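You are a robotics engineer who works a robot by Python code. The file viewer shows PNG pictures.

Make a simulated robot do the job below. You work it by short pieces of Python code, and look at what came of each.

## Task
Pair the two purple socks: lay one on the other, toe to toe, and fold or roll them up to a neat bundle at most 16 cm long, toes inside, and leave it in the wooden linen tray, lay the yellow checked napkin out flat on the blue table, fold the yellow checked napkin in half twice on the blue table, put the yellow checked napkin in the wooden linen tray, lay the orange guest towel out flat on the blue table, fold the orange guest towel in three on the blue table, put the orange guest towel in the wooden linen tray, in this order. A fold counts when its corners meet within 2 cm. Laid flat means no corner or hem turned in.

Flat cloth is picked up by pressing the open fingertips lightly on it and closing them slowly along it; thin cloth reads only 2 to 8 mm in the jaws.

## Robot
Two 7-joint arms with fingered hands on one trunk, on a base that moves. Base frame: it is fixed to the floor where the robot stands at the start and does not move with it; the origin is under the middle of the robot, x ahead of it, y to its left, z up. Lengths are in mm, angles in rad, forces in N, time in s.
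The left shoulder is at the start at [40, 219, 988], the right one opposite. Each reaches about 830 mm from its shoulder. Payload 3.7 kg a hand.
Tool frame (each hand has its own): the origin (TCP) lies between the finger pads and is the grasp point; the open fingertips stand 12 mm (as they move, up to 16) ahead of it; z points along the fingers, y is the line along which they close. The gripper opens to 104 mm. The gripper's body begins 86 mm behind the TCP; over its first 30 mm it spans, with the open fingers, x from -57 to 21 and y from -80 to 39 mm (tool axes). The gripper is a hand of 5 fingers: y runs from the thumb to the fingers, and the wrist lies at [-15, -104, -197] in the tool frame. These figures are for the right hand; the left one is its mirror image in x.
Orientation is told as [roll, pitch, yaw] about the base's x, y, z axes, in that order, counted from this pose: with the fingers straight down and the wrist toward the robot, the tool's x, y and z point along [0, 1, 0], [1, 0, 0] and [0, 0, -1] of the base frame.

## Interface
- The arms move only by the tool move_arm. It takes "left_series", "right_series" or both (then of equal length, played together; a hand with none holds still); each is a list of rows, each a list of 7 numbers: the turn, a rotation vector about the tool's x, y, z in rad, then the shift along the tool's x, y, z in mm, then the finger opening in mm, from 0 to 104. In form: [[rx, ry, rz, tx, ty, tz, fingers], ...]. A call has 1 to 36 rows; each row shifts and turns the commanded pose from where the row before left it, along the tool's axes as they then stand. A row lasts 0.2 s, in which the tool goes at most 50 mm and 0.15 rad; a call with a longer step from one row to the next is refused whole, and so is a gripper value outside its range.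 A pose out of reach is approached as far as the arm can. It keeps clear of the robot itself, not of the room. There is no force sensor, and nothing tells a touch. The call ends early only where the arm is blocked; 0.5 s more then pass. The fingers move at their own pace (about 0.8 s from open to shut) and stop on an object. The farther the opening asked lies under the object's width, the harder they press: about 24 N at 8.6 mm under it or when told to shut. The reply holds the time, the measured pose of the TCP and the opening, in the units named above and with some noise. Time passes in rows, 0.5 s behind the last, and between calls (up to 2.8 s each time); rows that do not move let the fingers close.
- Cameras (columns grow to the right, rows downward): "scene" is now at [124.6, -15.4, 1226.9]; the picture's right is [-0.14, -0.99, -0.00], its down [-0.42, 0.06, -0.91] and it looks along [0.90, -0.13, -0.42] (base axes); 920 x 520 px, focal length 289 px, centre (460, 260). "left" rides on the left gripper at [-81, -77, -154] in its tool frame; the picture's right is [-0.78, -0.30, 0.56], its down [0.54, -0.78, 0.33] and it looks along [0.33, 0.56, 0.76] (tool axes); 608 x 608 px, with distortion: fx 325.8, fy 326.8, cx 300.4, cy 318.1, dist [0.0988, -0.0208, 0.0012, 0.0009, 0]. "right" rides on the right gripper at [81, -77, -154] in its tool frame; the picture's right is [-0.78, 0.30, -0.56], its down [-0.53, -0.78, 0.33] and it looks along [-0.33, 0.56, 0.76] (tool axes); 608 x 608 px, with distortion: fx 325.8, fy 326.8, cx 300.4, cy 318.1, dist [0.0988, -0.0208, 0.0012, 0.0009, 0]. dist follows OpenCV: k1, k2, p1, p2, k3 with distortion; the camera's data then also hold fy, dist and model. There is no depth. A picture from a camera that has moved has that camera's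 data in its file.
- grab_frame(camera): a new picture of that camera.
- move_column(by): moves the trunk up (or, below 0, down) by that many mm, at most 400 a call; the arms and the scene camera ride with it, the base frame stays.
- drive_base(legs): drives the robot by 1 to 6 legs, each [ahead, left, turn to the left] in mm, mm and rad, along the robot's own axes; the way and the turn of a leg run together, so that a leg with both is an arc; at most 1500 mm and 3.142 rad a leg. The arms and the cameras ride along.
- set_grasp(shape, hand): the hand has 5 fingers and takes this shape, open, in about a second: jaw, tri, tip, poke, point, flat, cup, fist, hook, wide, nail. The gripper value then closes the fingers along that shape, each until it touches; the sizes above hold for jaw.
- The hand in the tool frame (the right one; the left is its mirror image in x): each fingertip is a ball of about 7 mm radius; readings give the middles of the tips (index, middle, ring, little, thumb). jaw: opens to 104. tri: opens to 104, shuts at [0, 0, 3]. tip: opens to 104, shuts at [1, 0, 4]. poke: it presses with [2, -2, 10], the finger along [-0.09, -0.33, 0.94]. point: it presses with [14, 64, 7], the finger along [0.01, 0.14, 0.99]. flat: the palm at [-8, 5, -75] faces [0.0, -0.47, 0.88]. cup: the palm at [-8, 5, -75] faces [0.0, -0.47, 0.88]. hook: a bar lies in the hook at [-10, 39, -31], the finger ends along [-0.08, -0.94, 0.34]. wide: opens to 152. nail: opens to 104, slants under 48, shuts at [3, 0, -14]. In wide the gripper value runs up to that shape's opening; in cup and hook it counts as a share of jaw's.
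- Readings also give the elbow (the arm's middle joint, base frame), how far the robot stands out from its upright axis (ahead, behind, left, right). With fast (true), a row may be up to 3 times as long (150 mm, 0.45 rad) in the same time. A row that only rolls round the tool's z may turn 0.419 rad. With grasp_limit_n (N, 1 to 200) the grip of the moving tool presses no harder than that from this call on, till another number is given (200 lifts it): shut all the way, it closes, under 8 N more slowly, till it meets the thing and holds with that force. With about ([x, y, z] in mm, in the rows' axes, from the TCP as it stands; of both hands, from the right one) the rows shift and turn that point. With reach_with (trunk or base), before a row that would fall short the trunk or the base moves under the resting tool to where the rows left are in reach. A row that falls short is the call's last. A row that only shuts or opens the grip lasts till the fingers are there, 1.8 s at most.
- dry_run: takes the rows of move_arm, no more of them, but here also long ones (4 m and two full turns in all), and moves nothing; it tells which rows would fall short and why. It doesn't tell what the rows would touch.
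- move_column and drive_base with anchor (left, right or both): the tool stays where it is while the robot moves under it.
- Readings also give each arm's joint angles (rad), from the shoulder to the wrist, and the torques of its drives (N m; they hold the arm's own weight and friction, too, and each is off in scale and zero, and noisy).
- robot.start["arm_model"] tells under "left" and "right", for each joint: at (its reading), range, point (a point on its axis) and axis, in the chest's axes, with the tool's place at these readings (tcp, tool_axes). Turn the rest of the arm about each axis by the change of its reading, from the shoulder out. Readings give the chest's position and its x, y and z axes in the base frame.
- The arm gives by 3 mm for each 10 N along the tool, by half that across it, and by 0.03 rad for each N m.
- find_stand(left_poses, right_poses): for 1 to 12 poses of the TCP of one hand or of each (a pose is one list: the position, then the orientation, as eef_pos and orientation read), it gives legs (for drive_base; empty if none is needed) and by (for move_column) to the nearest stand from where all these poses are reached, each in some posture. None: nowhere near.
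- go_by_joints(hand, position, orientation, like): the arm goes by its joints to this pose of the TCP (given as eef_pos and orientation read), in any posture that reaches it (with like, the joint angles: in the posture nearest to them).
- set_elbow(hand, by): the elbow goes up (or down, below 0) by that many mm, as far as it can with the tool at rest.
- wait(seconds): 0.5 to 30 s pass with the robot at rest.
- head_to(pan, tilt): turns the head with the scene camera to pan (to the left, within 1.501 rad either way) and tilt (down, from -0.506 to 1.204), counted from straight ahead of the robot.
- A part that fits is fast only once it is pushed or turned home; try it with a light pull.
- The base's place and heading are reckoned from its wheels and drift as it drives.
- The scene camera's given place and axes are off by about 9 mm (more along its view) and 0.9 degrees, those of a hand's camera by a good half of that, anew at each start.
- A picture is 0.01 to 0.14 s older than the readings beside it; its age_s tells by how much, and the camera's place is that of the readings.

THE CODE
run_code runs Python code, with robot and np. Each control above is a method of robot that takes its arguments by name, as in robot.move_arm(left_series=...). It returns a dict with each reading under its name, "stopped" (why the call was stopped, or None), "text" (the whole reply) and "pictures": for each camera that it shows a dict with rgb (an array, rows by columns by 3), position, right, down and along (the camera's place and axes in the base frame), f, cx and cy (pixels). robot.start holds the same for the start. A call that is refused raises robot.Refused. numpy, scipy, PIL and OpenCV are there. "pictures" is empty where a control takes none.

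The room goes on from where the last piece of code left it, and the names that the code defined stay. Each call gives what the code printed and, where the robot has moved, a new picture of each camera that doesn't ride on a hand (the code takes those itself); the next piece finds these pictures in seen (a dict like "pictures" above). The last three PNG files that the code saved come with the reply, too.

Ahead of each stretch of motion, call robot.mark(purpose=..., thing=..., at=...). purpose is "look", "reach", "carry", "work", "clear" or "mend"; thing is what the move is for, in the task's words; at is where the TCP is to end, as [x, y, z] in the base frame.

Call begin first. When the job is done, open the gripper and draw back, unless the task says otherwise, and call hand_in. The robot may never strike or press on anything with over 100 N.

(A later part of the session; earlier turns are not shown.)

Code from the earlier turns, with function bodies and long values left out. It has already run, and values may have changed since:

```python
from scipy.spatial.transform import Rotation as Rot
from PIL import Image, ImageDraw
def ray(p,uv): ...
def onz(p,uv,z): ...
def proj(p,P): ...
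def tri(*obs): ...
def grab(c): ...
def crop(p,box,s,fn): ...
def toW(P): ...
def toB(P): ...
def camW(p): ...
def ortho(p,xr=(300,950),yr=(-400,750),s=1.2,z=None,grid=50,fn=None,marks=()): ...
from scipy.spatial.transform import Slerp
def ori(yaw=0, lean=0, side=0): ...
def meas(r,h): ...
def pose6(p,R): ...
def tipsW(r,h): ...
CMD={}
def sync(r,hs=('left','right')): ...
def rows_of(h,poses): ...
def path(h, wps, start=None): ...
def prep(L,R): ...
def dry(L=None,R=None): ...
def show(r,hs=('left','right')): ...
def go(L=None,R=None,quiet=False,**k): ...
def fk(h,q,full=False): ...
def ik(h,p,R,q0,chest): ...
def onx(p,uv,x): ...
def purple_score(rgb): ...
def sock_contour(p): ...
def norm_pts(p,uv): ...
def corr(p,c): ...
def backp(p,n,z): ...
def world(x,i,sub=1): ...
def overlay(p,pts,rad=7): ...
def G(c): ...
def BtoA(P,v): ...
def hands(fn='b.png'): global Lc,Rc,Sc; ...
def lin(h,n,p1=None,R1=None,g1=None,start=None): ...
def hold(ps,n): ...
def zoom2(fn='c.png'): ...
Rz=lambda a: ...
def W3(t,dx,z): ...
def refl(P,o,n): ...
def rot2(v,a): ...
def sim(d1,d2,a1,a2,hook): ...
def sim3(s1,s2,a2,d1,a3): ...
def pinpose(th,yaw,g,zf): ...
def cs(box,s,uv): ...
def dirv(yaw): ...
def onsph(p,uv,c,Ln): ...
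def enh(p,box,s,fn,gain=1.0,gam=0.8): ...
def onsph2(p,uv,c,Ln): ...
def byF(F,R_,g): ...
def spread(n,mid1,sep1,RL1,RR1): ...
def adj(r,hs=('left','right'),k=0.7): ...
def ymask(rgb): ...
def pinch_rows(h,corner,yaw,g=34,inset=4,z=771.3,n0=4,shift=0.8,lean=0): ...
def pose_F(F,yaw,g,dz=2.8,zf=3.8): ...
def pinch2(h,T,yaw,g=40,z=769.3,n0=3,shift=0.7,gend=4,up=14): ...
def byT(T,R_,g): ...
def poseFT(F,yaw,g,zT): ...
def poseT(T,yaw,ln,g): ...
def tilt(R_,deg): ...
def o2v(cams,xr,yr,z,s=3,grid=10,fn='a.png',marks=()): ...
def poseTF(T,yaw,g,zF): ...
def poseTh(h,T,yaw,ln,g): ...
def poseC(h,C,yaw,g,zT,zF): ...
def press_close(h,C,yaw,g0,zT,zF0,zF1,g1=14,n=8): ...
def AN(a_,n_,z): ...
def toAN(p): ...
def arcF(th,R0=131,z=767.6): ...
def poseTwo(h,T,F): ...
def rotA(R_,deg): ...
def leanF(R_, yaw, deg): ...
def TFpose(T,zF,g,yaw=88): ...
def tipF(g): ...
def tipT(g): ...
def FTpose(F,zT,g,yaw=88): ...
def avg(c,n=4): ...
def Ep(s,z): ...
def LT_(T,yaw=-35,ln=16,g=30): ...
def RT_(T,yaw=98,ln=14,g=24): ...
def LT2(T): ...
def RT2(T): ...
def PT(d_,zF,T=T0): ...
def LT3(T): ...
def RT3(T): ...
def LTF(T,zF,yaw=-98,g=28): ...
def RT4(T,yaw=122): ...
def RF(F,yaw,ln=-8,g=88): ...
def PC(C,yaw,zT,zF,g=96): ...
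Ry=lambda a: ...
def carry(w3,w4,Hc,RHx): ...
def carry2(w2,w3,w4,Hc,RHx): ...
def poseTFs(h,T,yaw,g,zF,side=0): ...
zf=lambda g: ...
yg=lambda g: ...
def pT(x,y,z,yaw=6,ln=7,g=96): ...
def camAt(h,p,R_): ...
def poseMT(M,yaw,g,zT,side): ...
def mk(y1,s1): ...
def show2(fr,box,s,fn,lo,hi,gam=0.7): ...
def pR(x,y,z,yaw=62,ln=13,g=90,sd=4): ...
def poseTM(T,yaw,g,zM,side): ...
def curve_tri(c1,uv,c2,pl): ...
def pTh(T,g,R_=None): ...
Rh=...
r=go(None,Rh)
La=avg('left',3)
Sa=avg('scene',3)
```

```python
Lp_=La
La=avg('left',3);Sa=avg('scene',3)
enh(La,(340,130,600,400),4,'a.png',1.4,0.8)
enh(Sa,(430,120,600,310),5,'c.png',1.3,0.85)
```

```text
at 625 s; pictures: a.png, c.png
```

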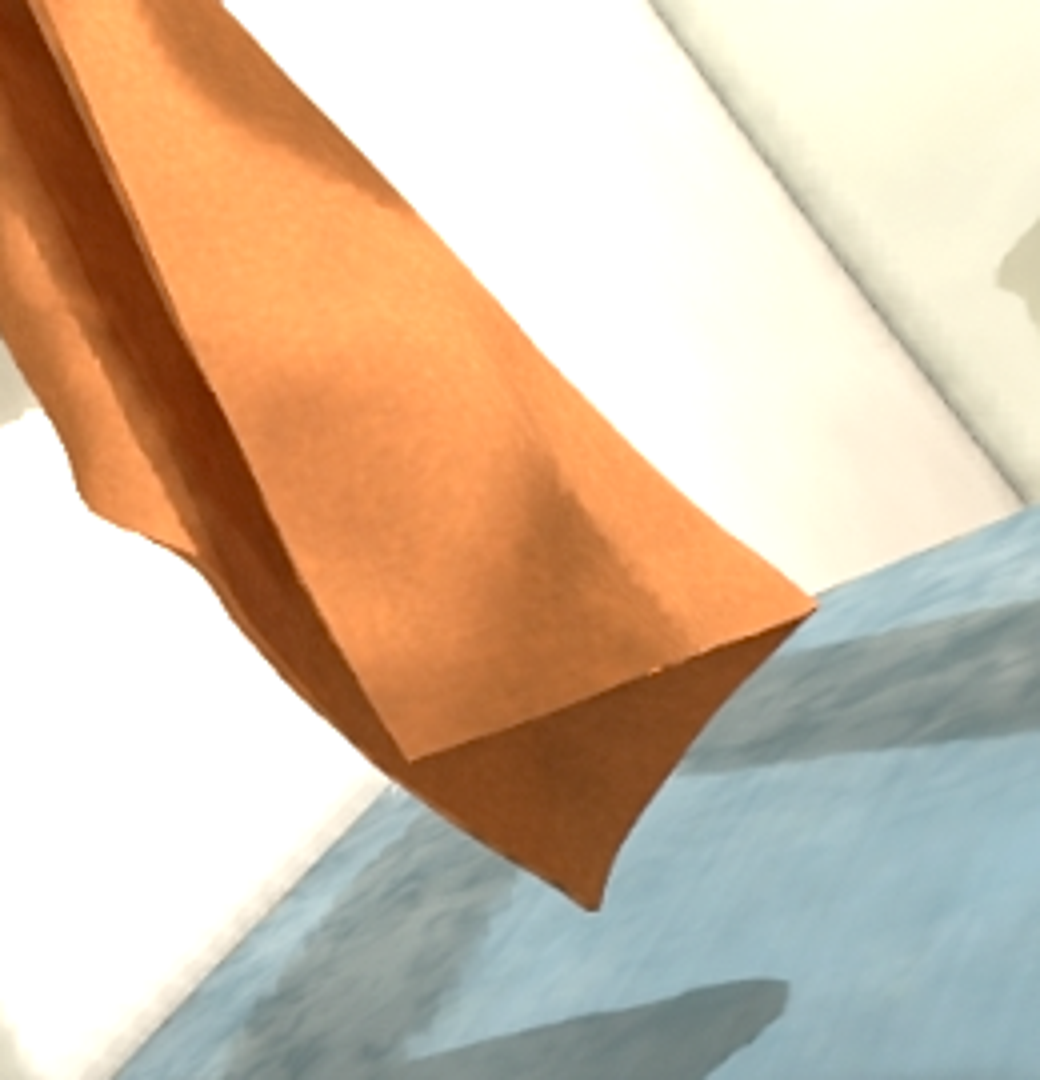

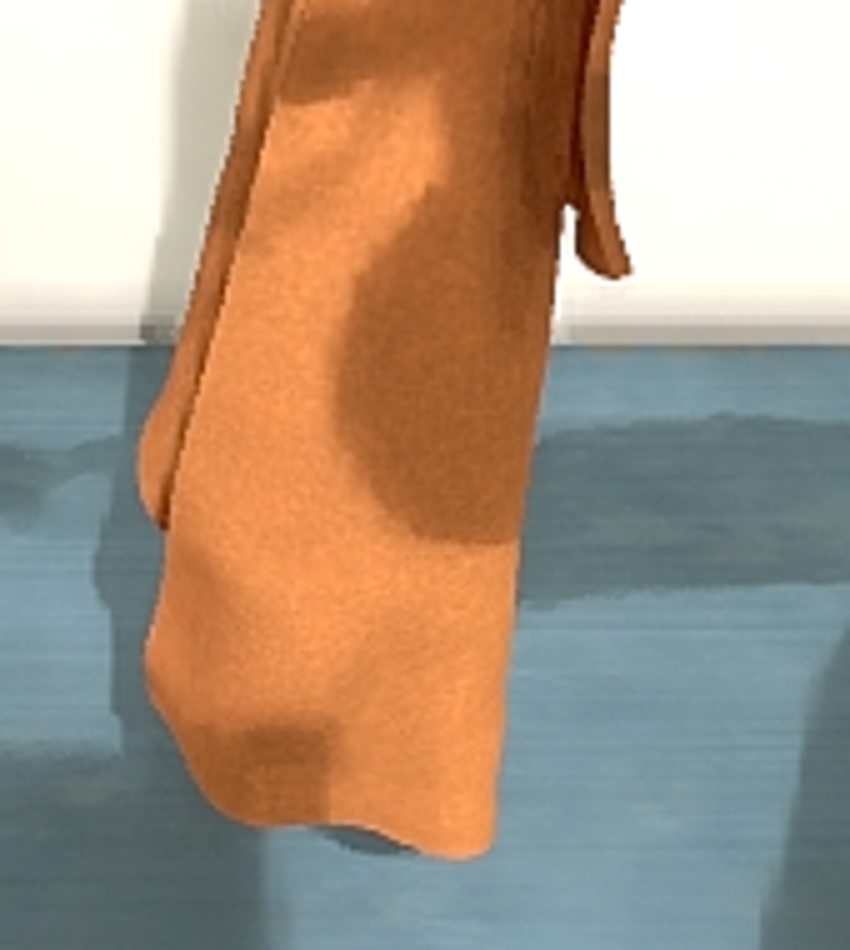

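```python
bl,bs=(340,130),(430,120)
Pr=meas(r,'right')[0]
K3,e=tri((La,cs(bl,4,(410,762))),(Sa,cs(bs,5,(147,672))));print('K3',K3,e,np.linalg.norm(K3-Pr))
X,e=tri((La,cs(bl,4,(817,605))),(Sa,cs(bs,5,(485,855))));print('fold end',X,e,np.linalg.norm(X-Pr))
lh=[cs(bs,5,u) for u in [(300,0),(235,260),(175,500),(160,600),(147,660)]]
for u in [(355,670),(300,578),(215,395),(110,170)]: print('long hem',*curve_tri(La,cs(bl,4,u),Sa,lh))
sh=[cs(bs,5,u) for u in [(147,672),(180,745),(215,810),(260,826),(340,826),(420,850),(485,855)]]
for u in [(480,738),(560,708),(660,668)]: print('short hem',*curve_tri(La,cs(bl,4,u),Sa,sh))
print('pleat',tri((La,cs(bl,4,(88,505))),(Sa,cs(bs,5,(140,465)))))
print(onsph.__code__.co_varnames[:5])
```

```text
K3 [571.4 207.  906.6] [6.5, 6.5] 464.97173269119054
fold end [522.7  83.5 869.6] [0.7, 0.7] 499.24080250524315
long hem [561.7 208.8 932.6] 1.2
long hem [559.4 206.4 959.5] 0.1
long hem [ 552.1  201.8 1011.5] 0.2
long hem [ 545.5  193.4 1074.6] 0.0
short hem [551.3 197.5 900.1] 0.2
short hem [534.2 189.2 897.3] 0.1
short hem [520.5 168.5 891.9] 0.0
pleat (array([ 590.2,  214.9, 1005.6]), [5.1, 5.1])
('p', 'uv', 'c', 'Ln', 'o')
at 625 s; pictures: none, as the robot has not moved
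```

```python
print('K4',onsph(La,cs(bl,4,(595,910)),Pr,547))
K3=np.array([570,208,903.])
for yw,sd in [(-48,-78),(-40,-78),(-48,-65),(-35,-70)]:
    RL_=ori(yw,0,sd);zt=RL_[:,2]
    pre=K3+[0,0,18]-zt*75
    for via in [ori(-50,25,-40),ori(-45,20,-25),ori(-55,35,-50)]:
        L=path('left',[(6,(560,360,955),via,60),(6,pre,RL_,60)])
        d=dry(L+path('left',[(4,K3+[0,0,18]+zt*15,None,None)],start=L[-1]),None)
        if 'short' not in d['text']: break
    print(yw,sd,'short' in d['text'])
    if 'short' not in d['text']: break
```

```text
K4 [597.6 134.6 819.8]
left_series 16 max step 27.4 max turn 0.137
every row is in reach
left fingertips at the last pose, as now bent (base frame): [[808.0, -528.0, 919.0], [811.0, -526.0, 902.0], [851.0, -466.0, 899.0], [860.0, -461.0, 890.0], [784.0, -467.0, 910.0]]
-48 -78 False
at 625 s; pictures: scene
```

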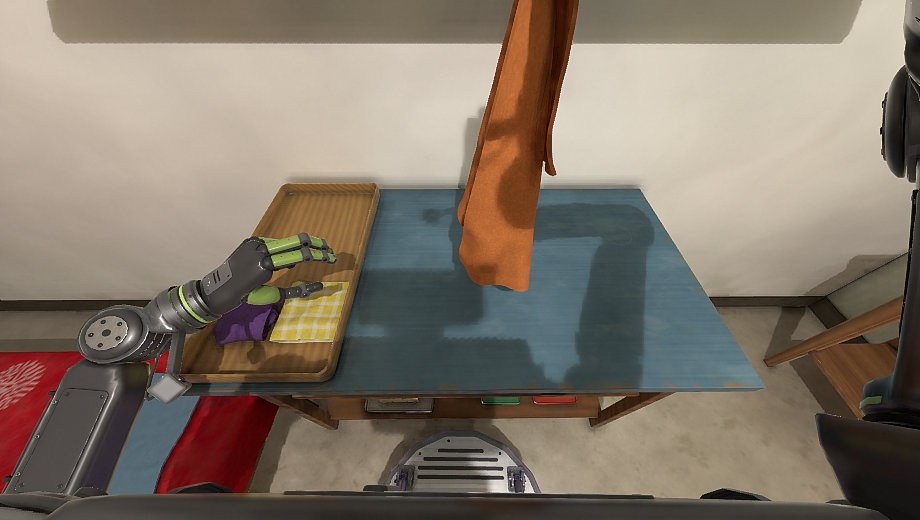

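```python
L=path('left',[(6,(560,360,955),via,55),(6,pre,RL_,44)])
robot.mark(purpose='reach',thing='orange guest towel',at=list(toB(K3+[0,0,18]+zt*15)))
r=go(L)
La=G('left');Sa=G('scene')
Image.fromarray(La['rgb']).save('b.png')
enh(Sa,(400,130,600,310),5,'c.png',1.3,0.85)
```

```text
t 627.7
left at [629.2 252.9 930.3] err [ 4.6 -4.2 -6.3] rot err(mrad) [ 13.1 -14.3  15.8] w 44.7 cmd 44.0 tipz [938.4 920.3 918.6 907.9 929.8]
    q [0.906, 0.41, -0.705, 1.014, 2.152, -1.454, -0.044] tau [15.15, 1.63, 5.05, 4.86, 1.01, 0.13, 0.05]
at 628 s; pictures: scene, b.png, c.png
```

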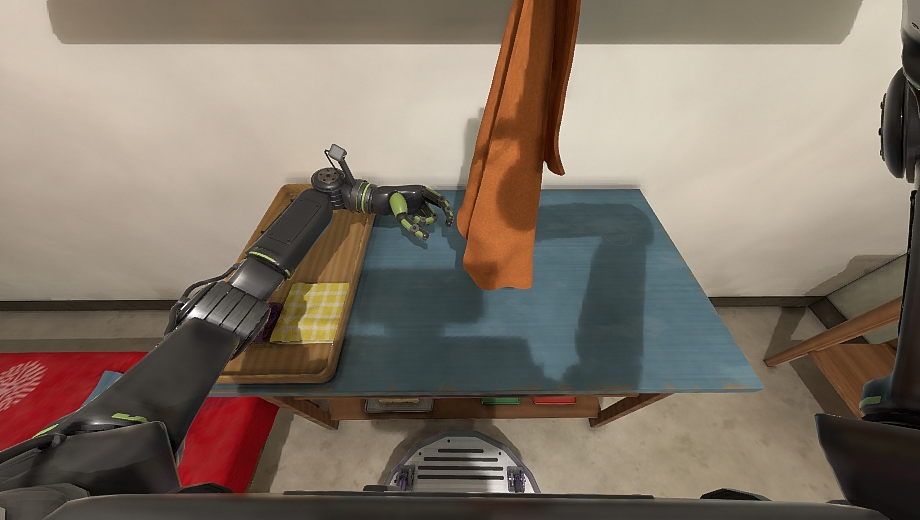

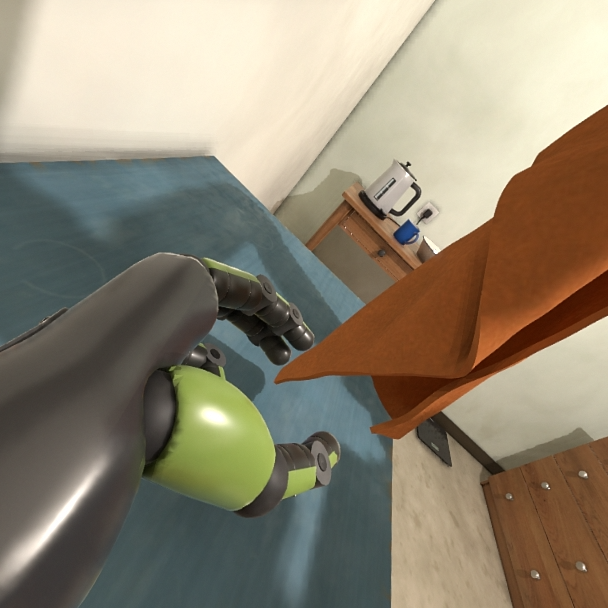

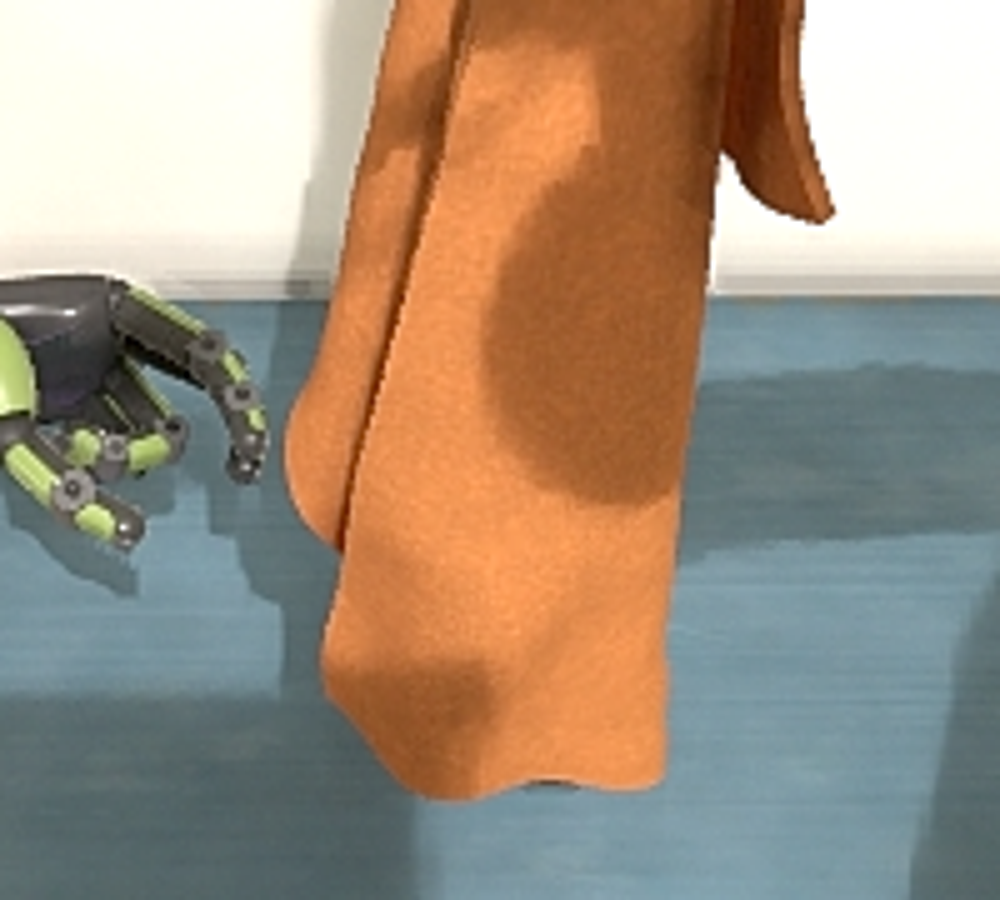

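```python
print(tri((La,(370,430)),(Sa,cs((400,130),5,(325,690)))))
tiles=[];FR=[]
for i in range(6):
    c_=G('left');FR.append(c_);tiles.append(c_['rgb'][330:480,260:460])
Sa=G('scene')
Image.fromarray(np.vstack([np.hstack(tiles[:3]),np.hstack(tiles[3:])])).resize((1500,750),Image.BICUBIC).save('a.png')
enh(Sa,(400,130,600,310),5,'c.png',1.3,0.85)
```

```text
(array([553.7, 198.2, 902.9]), [0.3, 0.3])
at 630 s; pictures: a.png, c.png
```

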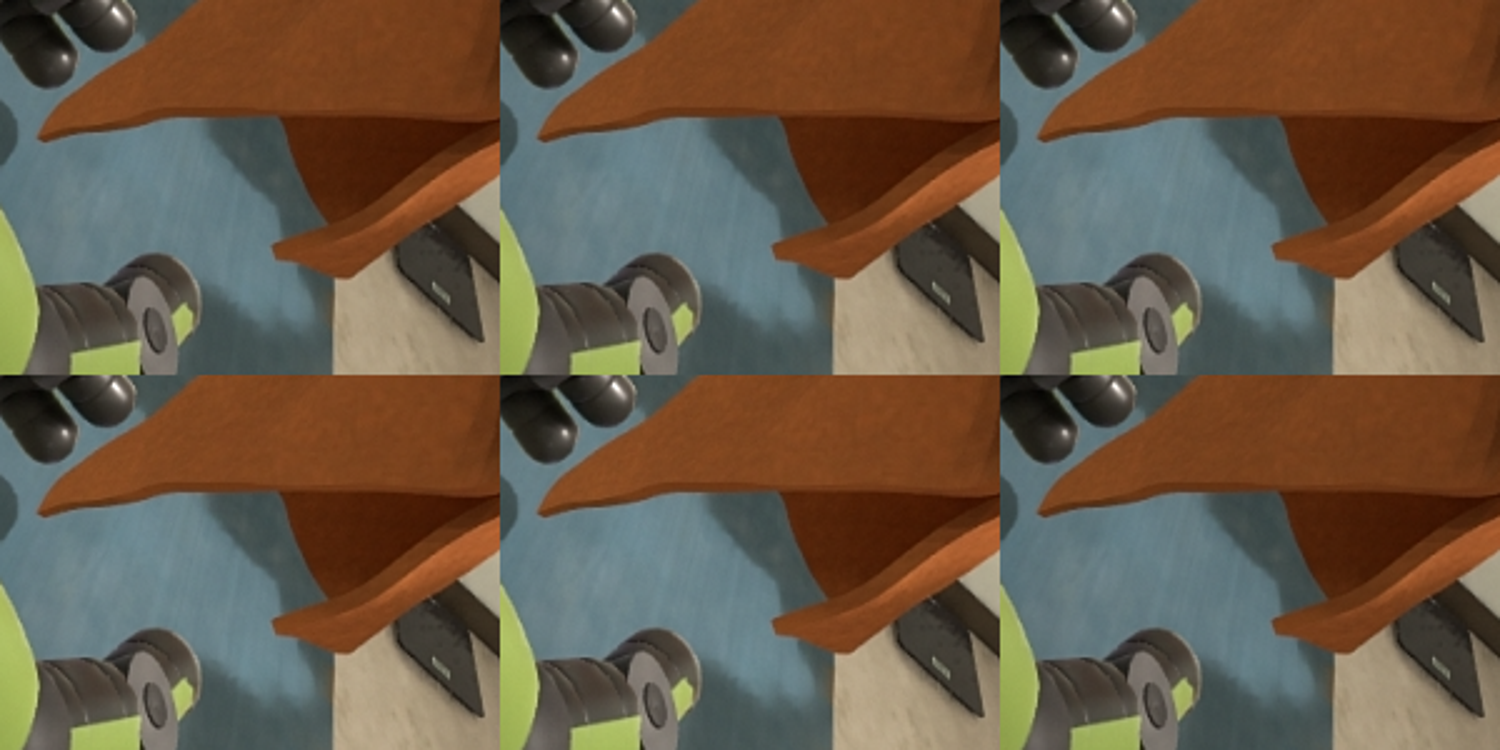

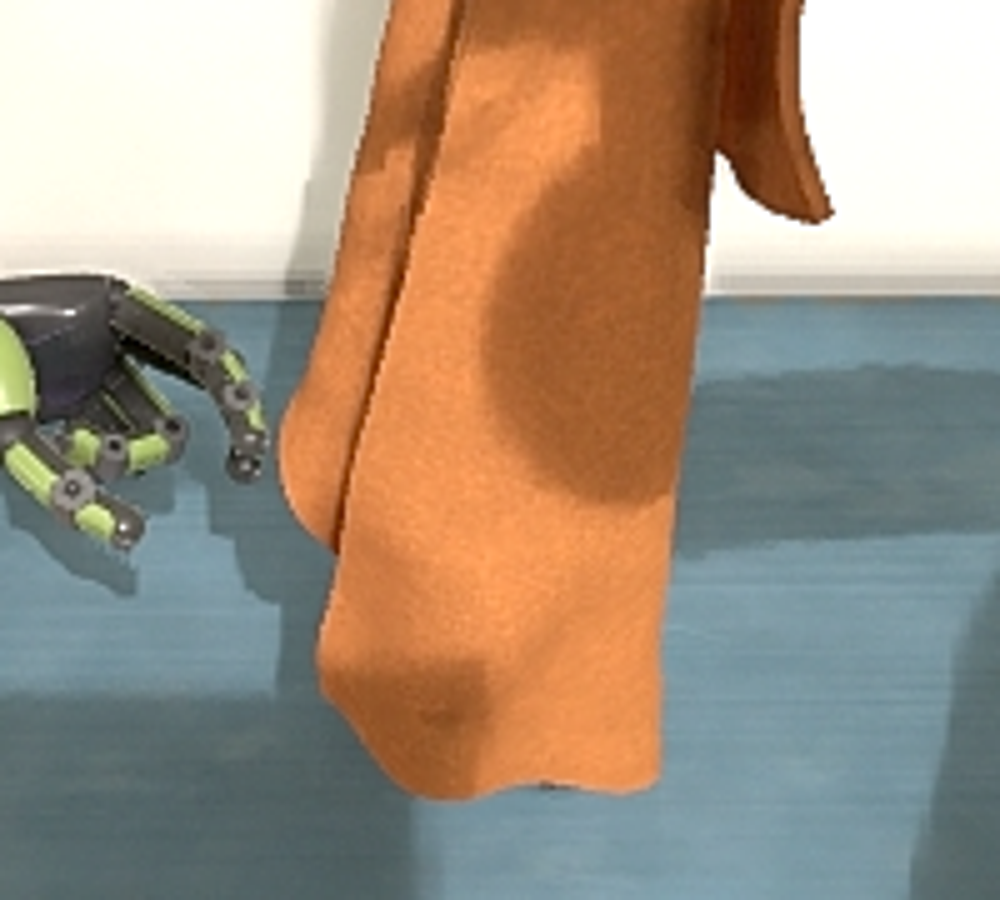

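```python
tgt=np.array([537,193,921.]);RL2=ori(-52,0,-78)
cmdp=tgt-np.array([3,-3,-5.])
L=path('left',[(3,cmdp+[46,32,8],RL2,40),(4,cmdp,RL2,40)])
d=dry(L,None);assert 'short' not in d['text']
r=go(L)
La=G('left');Sa=G('scene')
enh(La,(220,270,480,500),4,'a.png',1.3,0.85)
enh(Sa,(400,190,560,310),6,'c.png',1.3,0.85)
print(tipsW(r,'left'))
```

```text
left_series 7 max step 20.2 max turn 0.023
every row is in reach
left fingertips at the last pose, as now bent (base frame): [[780.0, -520.0, 926.0], [784.0, -518.0, 909.0], [829.0, -464.0, 907.0], [837.0, -460.0, 896.0], [762.0, -463.0, 918.0]]
t 631.3
left at [541.4 189.9 918. ] err [ 7.4 -6.1 -8. ] rot err(mrad) [ 16.  -18.4  23.6] w 40.7 cmd 40.0 tipz [925.9 908.6 905.7 897.1 917.5]
    q [0.726, 0.463, -0.77, 1.443, 2.107, -1.237, 0.094] tau [12.81, 2.07, 5.14, 5.1, 0.95, 0.29, -0.01]
[[552.8 164.8 925.9]
 [557.6 167.9 908.6]
 [583.2 233.8 905.7]
 [589.2 239.1 897.1]
 [521.4 209.8 917.5]]
at 632 s; pictures: scene, a.png, c.png
```

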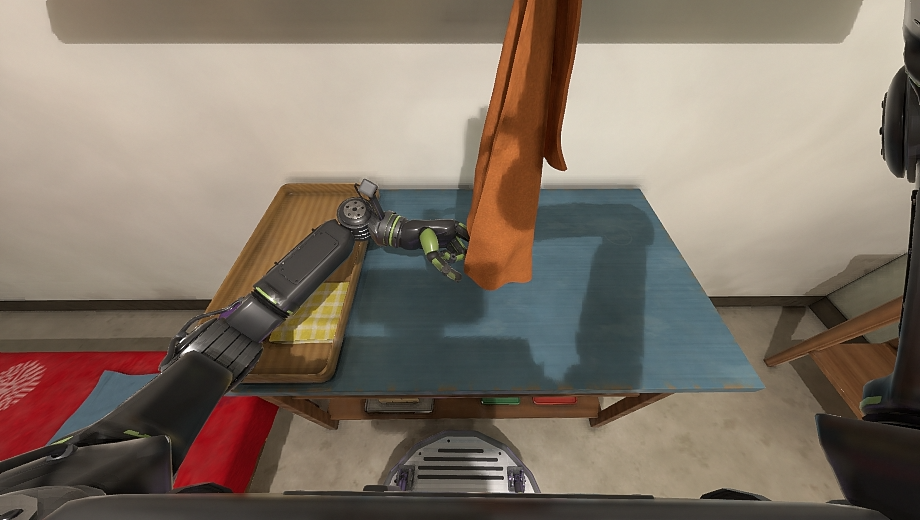

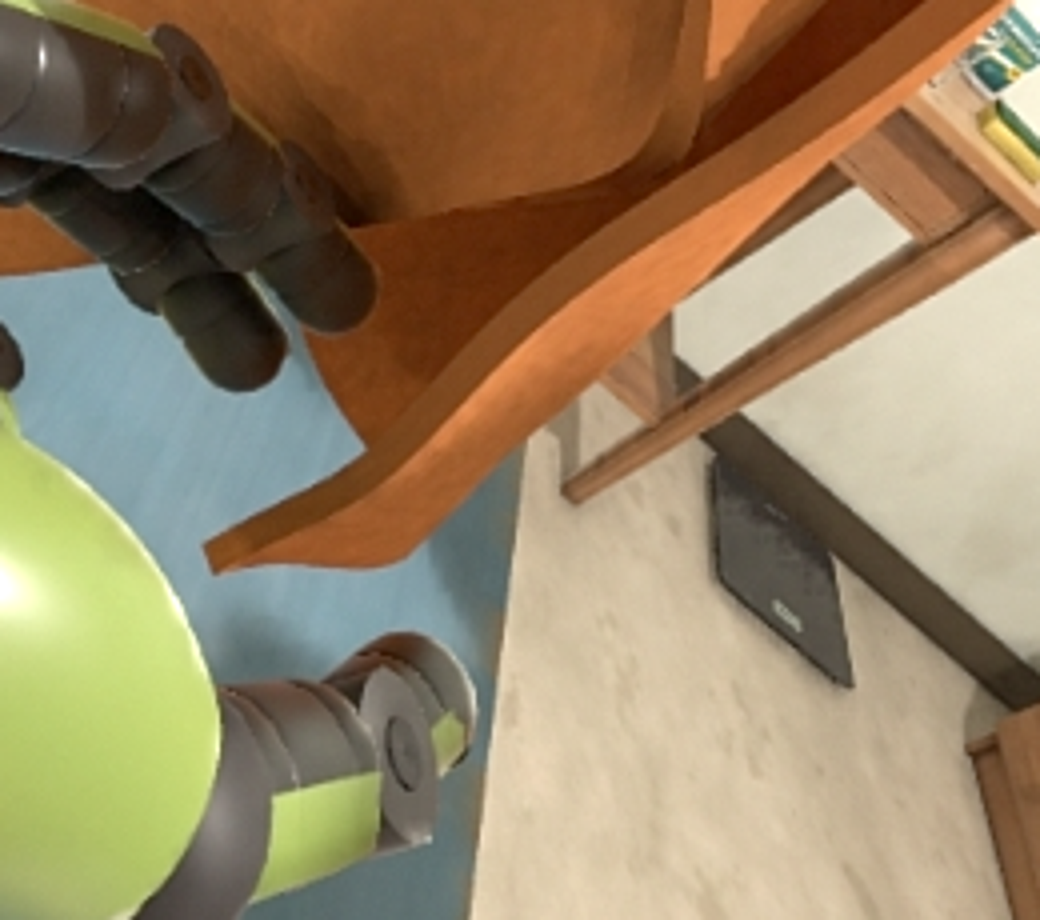

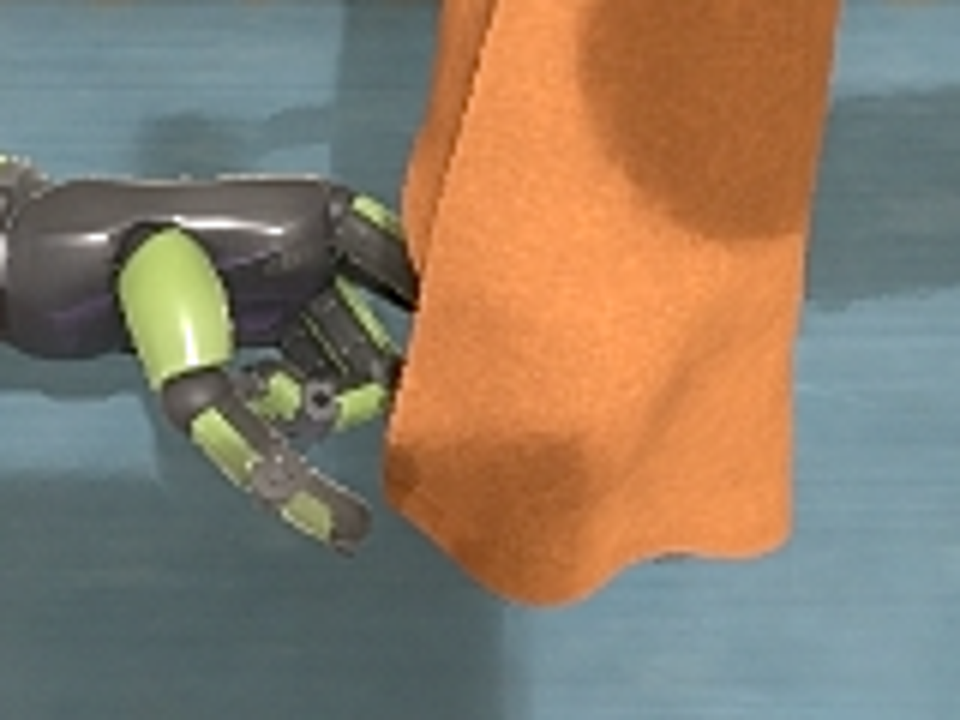

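```python
pm,Rm_=meas(r,'left')[:2]
K3,e=tri((La,cs((220,270),4,(210,560))),(Sa,cs((400,190),6,(388,498))));print(K3,e,'tool',Rm_.T@(K3-pm))
X,e=tri((La,cs((220,270),4,(405,560))),(Sa,cs((400,190),6,(490,590))));print(X,e,'tool',Rm_.T@(X-pm))
lh=[cs((400,190),6,u) for u in [(495,0),(420,300),(388,440),(386,490)]]
for u in [(365,470),(550,290)]:
    X,e=curve_tri(La,cs((220,270),4,u),Sa,lh);print(X,e,'tool',Rm_.T@(X-pm))
```

```text
[542.6 198.3 901. ] [0.8, 0.8] tool [18.  -5.7 -2.2]
[511.3 169.  898.3] [0.1, 0.1] tool [10.7 -2.9 40. ]
[540.5 199.3 931.2] 0.0 tool [-11.6  -7.9  -8.3]
[542.7 194.9 964.5] 0.2 tool [-44.3  -3.1 -14.9]
at 632 s; pictures: none, as the robot has not moved
```

```python
sync(r,['left'])
p0,R0,g0=CMD['left']
p1=p0+R0@[-4,-4,12]
L=path('left',[(3,p1,None,26)])+[(p1,R0,g) for g in (14,0,0)]
r=go(L)
La=G('left');Sa=G('scene')
enh(La,(220,270,480,500),4,'a.png',1.3,0.85)
enh(Sa,(400,190,560,310),6,'c.png',1.3,0.85)
```

```text
t 635.0
left at [527.5 185.3 919.1] err [-1.6  0.3 -0. ] rot err(mrad) [-1.3  1.5  0. ] w 0.0 cmd 0 tipz [928.8 909.7 906.9 898.1 918.1]
    q [0.702, 0.476, -0.771, 1.506, 2.094, -1.206, 0.12] tau [12.48, 1.77, 5.26, 4.4, 0.9, 0.22, 0.14]
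at 635 s; pictures: scene, a.png, c.png
```

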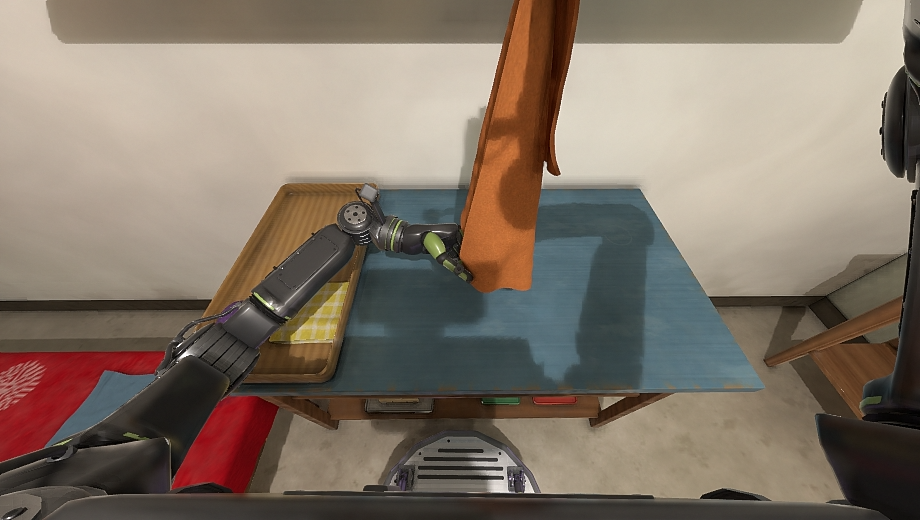

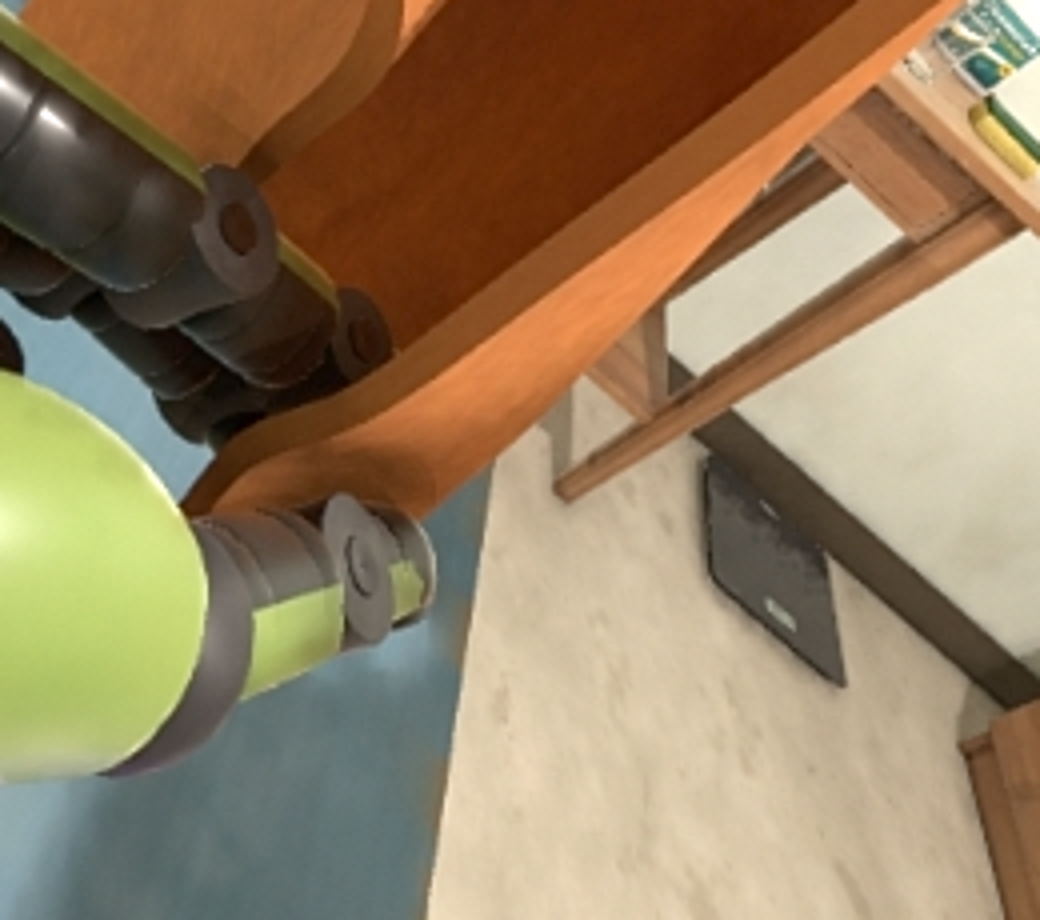

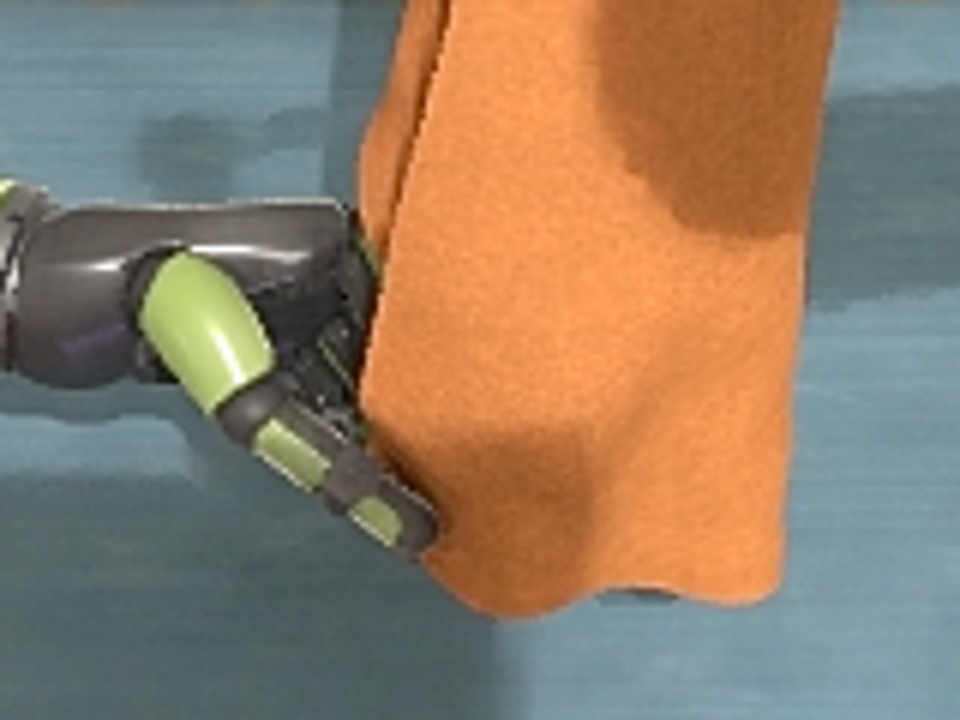

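```python
from scipy.interpolate import PchipInterpolator as PI
def spread2(n,RL1,RR1,Rvia=None):
    pl,RL0,_=CMD['left'];pr,RR0,_=CMD['right'];s0=pl-pr;l0=np.linalg.norm(s0);s1=np.array([0,1.,0])
    ax=np.cross(s0,s1);an=np.arctan2(np.linalg.norm(ax),s0@s1);ax/=np.linalg.norm(ax)
    SL=Slerp([0,1],Rot.from_matrix(np.array([RL0,RL1])));SR=Slerp([0,1],Rot.from_matrix(np.array([RR0,RR1])))
    PR=PI([0,.45,.75,1],[pr,(575,15,1345),(630,-60,1225),(690,-84,1105)])
    Lp=[];Rp=[]
    for t in np.arange(1,n+1)/n:
        s=0.5*t+0.5*(3*t*t-2*t**3);v=Rot.from_rotvec(ax*an*s).apply(s0/l0)*np.interp(s,[0,.15,.8,1],[l0,432,430,438])
        Rp.append((PR(s),SR(s).as_matrix(),0));Lp.append((PR(s)+v,SL(s).as_matrix(),0))
    return Lp,Rp
Lp,Rp=spread2(20,ori(-8,42,0),ori(8,42,0))
print(np.array([p for p,_,_ in Lp])[::3].round())
d=dry(Lp,Rp);assert 'short' not in d['text']
robot.mark(purpose='work',thing='orange guest towel',at=list(toB(Lp[-1][0])))
r=go(Lp,Rp)
hands()
```

```text
[[ 530.  195.  925.]
 [ 534.  236.  956.]
 [ 545.  285.  995.]
 [ 564.  324. 1051.]
 [ 605.  338. 1067.]
 [ 646.  349. 1086.]
 [ 681.  354. 1102.]]
left_series 20 max step 25.1 max turn 0.115
right_series 20 max step 36.1 max turn 0.025
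every row is in reach
left fingertips at the last pose, as now bent (base frame): [[972.0, -396.0, 1105.0], [979.0, -378.0, 1104.0], [939.0, -340.0, 1151.0], [941.0, -328.0, 1154.0], [967.0, -384.0, 1097.0]]
right fingertips at the last pose, as now bent (base frame): [[837.0, -790.0, 1105.0], [826.0, -809.0, 1102.0], [779.0, -815.0, 1152.0], [772.0, -826.0, 1155.0], [828.0, -801.0, 1100.0]]
t 642.4
left at [ 688.5  355.1 1104.2] err [-1.5  1.1 -0.8] rot err(mrad) [-2.3 -5.7 -4.7] w 0.0 cmd 0 tipz [1104.  1103.1 1149.9 1152.7 1096.8]
    q [1.124, 0.815, -0.827, 2.197, 0.375, -1.278, 0.969] tau [12.72, 3.46, 6.78, 0.66, -1.15, 0.65, 0.06]
right at [ 693.2  -83.7 1106. ] err [3.2 0.3 1. ] rot err(mrad) [-2.5  1.7  0.4] w 0.0 cmd 0 tipz [1105.2 1102.7 1152.  1154.7 1100.1]
    q [1.082, 1.243, -0.798, 2.115, 0.639, -0.857, 0.901] tau [8.46, 4.55, 8.48, -0.32, -0.7, 0.64, 0.05]
at 643 s; pictures: scene, b.png
```

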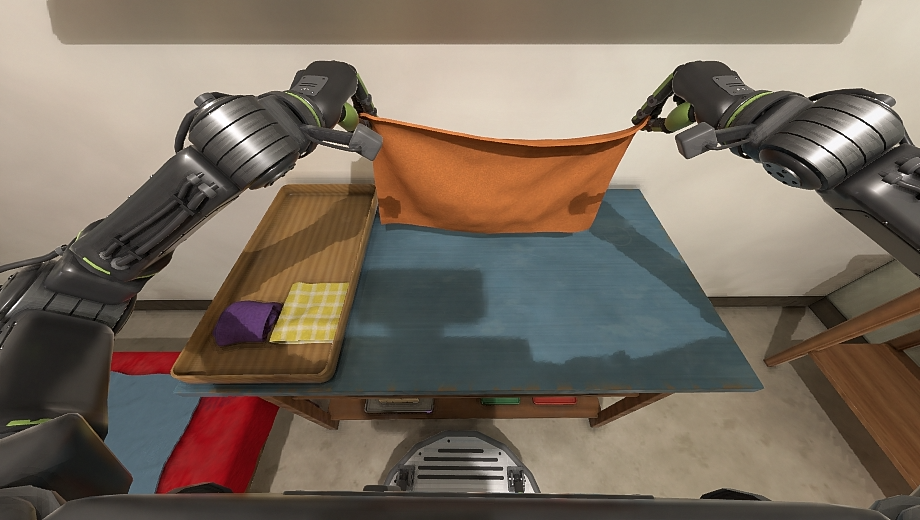

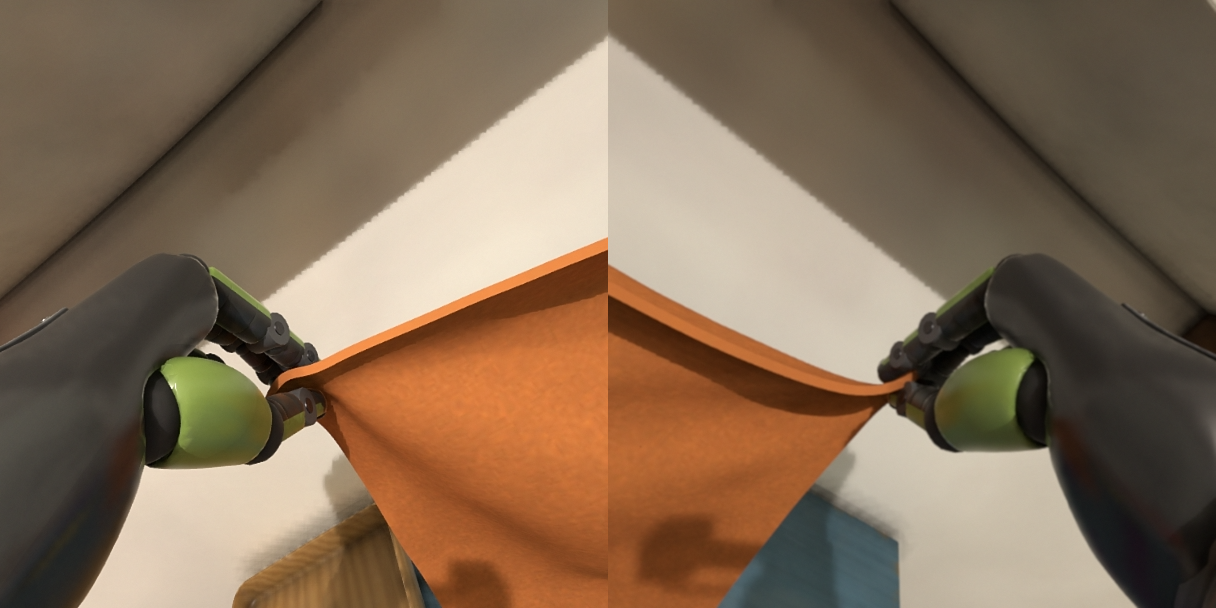

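```python
hands()
print({h:(np.round(CMD[h][0],1),CMD[h][2]) for h in CMD})
from PIL import Image
Image.fromarray(Sc['rgb']).save('s.png')
```

```text
{'left': (array([ 690.,  354., 1105.]), 0), 'right': (array([ 690.,  -84., 1105.]), 0)}
at 646 s; pictures: b.png, s.png
```

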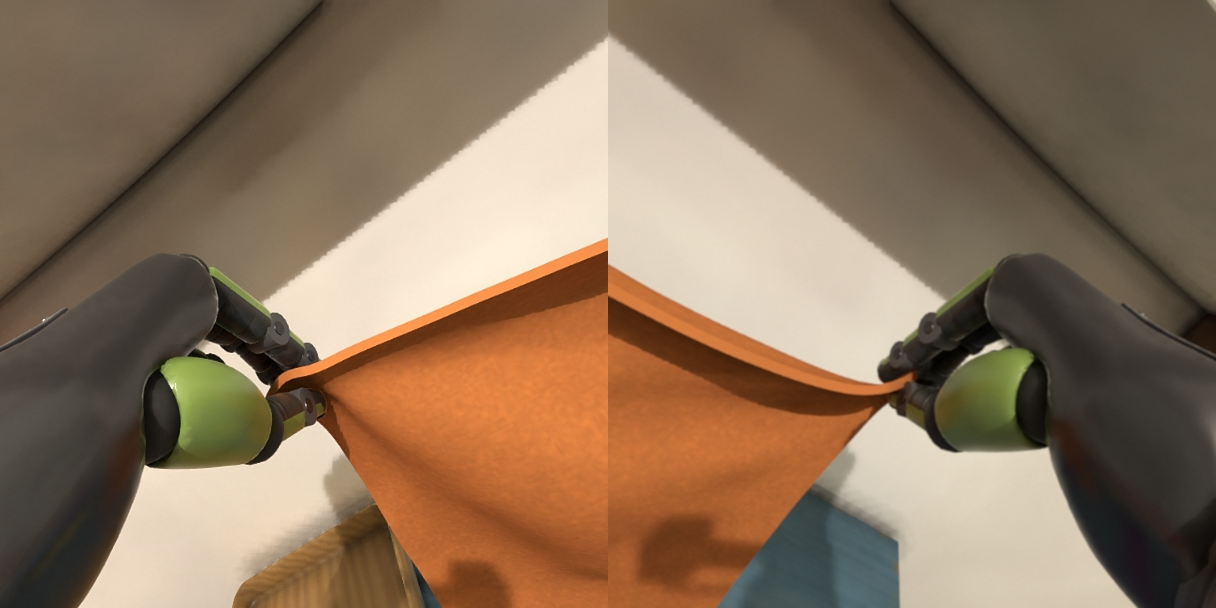

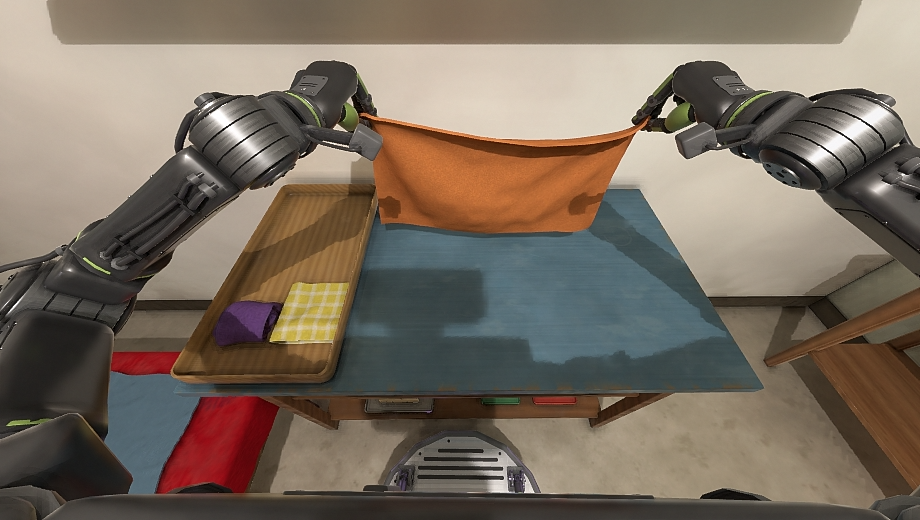

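```python
def tryp(Lw=None,Rw=None):
    L=path('left',Lw) if Lw else None;R=path('right',Rw) if Rw else None
    kw,PP=prep(L,R);d=robot.dry_run(**kw);print(d['text'][:700]);return d
endL=(2,(420,370,800),ori(-20,45),0);endR=(2,(420,-80,800),ori(20,45),0)
print('A: left near, right far, carry to the right')
tryp([endL,(2,(415,257,850),ori(-80,10),60),(1,(415,257,770),ori(-90,0),60),(2,(415,95,920),ori(-90,-10),0),(2,(415,-45,785),ori(-90,-30),0)],
     [endR,(2,(660,257,850),ori(80,10),60),(1,(660,257,770),ori(90,0),60),(2,(660,95,920),ori(90,10),0),(2,(660,-45,785),ori(90,30),0)])
print('B: left near, right far, carry to the left')
tryp([endL,(2,(415,-40,850),ori(-80,10),60),(1,(415,-40,770),ori(-90,0),60),(2,(415,120,920),ori(-90,10),0),(2,(415,260,785),ori(-90,30),0)],
     [endR,(2,(660,-40,850),ori(80,10),60),(1,(660,-40,770),ori(90,0),60),(2,(660,120,920),ori(90,-10),0),(2,(660,260,785),ori(90,-30),0)])
print('C: right near, left far, carry to the right')
tryp([endL,(2,(660,257,850),ori(-80,10),60),(1,(660,257,770),ori(-90,0),60),(2,(660,95,920),ori(-90,-10),0),(2,(660,-45,785),ori(-90,-30),0)],
     [endR,(2,(415,257,850),ori(80,10),60),(1,(415,257,770),ori(90,0),60),(2,(415,95,920),ori(90,10),0),(2,(415,-45,785),ori(90,30),0)])
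print(r['left_joints'] if 'left_joints' in r else [k for k in r])
for j in robot.start['arm_model']['right']['joints'] if isinstance(robot.start['arm_model']['right'],dict) and 'joints' in robot.start['arm_model']['right'] else [robot.start['arm_model']['right']]: print(j)
```

```text
A: left near, right far, carry to the right
left hand would fall short: row 1, 2, 3, 4, 9 (row 1: joint 4 at its end (1 is at the shoulder); short by 92.0 mm and 0.035 rad; no clear posture reaches the last pose from here; it does with the base -71.0 mm ahead and -71.0 to the left; it does with the tool turned by [-0.227, -0.087, -0.087] rad about the base axes; with reach_with the robot looks for a place from which the rows are in reach)
left fingertips at the last pose, as now bent (base frame): [[568.0, -669.0, 779.0], [587.0, -675.0, 780.0], [592.0, -707.0, 845.0], [603.0, -712.0, 850.0], [580.0, -663.0, 786.0]]
right fingertips at the last pose, as now bent (base frame): [[805.0, -746.0, 784.0], [823.0, -760.0, 783.0], [826.0, -7
B: left near, right far, carry to the left
left hand would fall short: row 1, 2, 3, 4 (row 1: joint 4 at its end (1 is at the shoulder); short by 92.0 mm and 0.035 rad; another posture of the arm reaches the last pose; with reach_with the robot looks for a place from which the rows are in reach)
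right hand would fall short: row 4, 5, 6, 7, 8, 9 (row 4: joint 7 at its end (1 is at the shoulder); short by 126.0 mm and 0.593 rad; another posture of the arm reaches the last pose; with reach_with the robot looks for a place from which the rows are in reach)
left fingertips at the last pose, as now bent (base frame): [[668.0, -386.0, 783.0], [687.0, -392.0, 783.0], [715.0, -357.0, 840.0], [727.0, -357.0, 844.0], [680.0, -379.0, 778.0]]
rig
C: right near, left far, carry to the right
left hand would fall short: row 1, 2, 3, 8, 9 (row 1: joint 4 at its end (1 is at the shoulder); short by 92.0 mm and 0.035 rad; no clear posture reaches the last pose from here; it does with the base 141.0 mm ahead and -141.0 to the left; with reach_with the robot looks for a place from which the rows are in reach)
right hand would fall short: row 3, 4 (row 3: joint 4 at its end (1 is at the shoulder); short by 32.0 mm and 0.105 rad; another posture of the arm reaches the last pose; with reach_with the robot looks for a place from which the rows are in reach)
left fingertips at the last pose, as now bent (base frame): [[799.0, -750.0, 780.0], [819.0, -756.0, 780.0], [823.0, -788.0, 846.0], 
['stopped', 'text', 't', 'left_eef_pos', 'left_orientation', 'left_width', 'left_shape', 'left_fingertips', 'left_joint angles', 'left_joint torques', 'left_elbow', 'right_eef_pos', 'right_orientation', 'right_width', 'right_shape', 'right_fingertips', 'right_joint angles', 'right_joint torques', 'right_elbow', "left joints allow a turn about the tool's z of", "right joints allow a turn about the tool's z of", 'trunk travel left (down, up)', 'robot x, y, heading', 'stands out', 'chest position', 'chest axes', 'head pan, tilt', 'pictures']
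{'at': [1.87239, 0.78487, -0.91403, 1.7647, -1.74847, 2.00887, -2.28184], 'range': [[-1.15192, 2.96706], [-0.40143, 2.56563], [-2.56563, 2.56563], [0.03491, 2.51327], [-2.86234, 2.86234], [-2.00713, 2.00713], [-3.00197, 3.00197]], 'point': [[38.5, -150.1, 0.7], [38.5, -218.6, 0.8], [102.8, -285.8, 20.9], [259.8, -431.5, 82.8], [294.6, -378.9, 155.0], [337.4, -242.2, 293.2], [370.6, -242.2, 249.4]], 'axis': [[0.0, -1.0, 0.0005], [0.2984, -0.0005, -0.9544], [0.6753, -0.7066, 0.2115], [-0.6481, -0.4316, 0.6274], [0.2153, 0.6864, 0.6946], [-0.6045, 0.6523, -0.4573], [0.6032, -0.0001, -0.7976]], 'slides': [False, False, False, False, False, False, False], 'tcp': [442.2, -227.3, 96.2], 'tool_axes': [[-0.0002, 1.0, -0.0003], [1.0, 0.0002, 0.0017], [0.0017, -0.0003, -1.0]]}
at 649 s; pictures: scene
```

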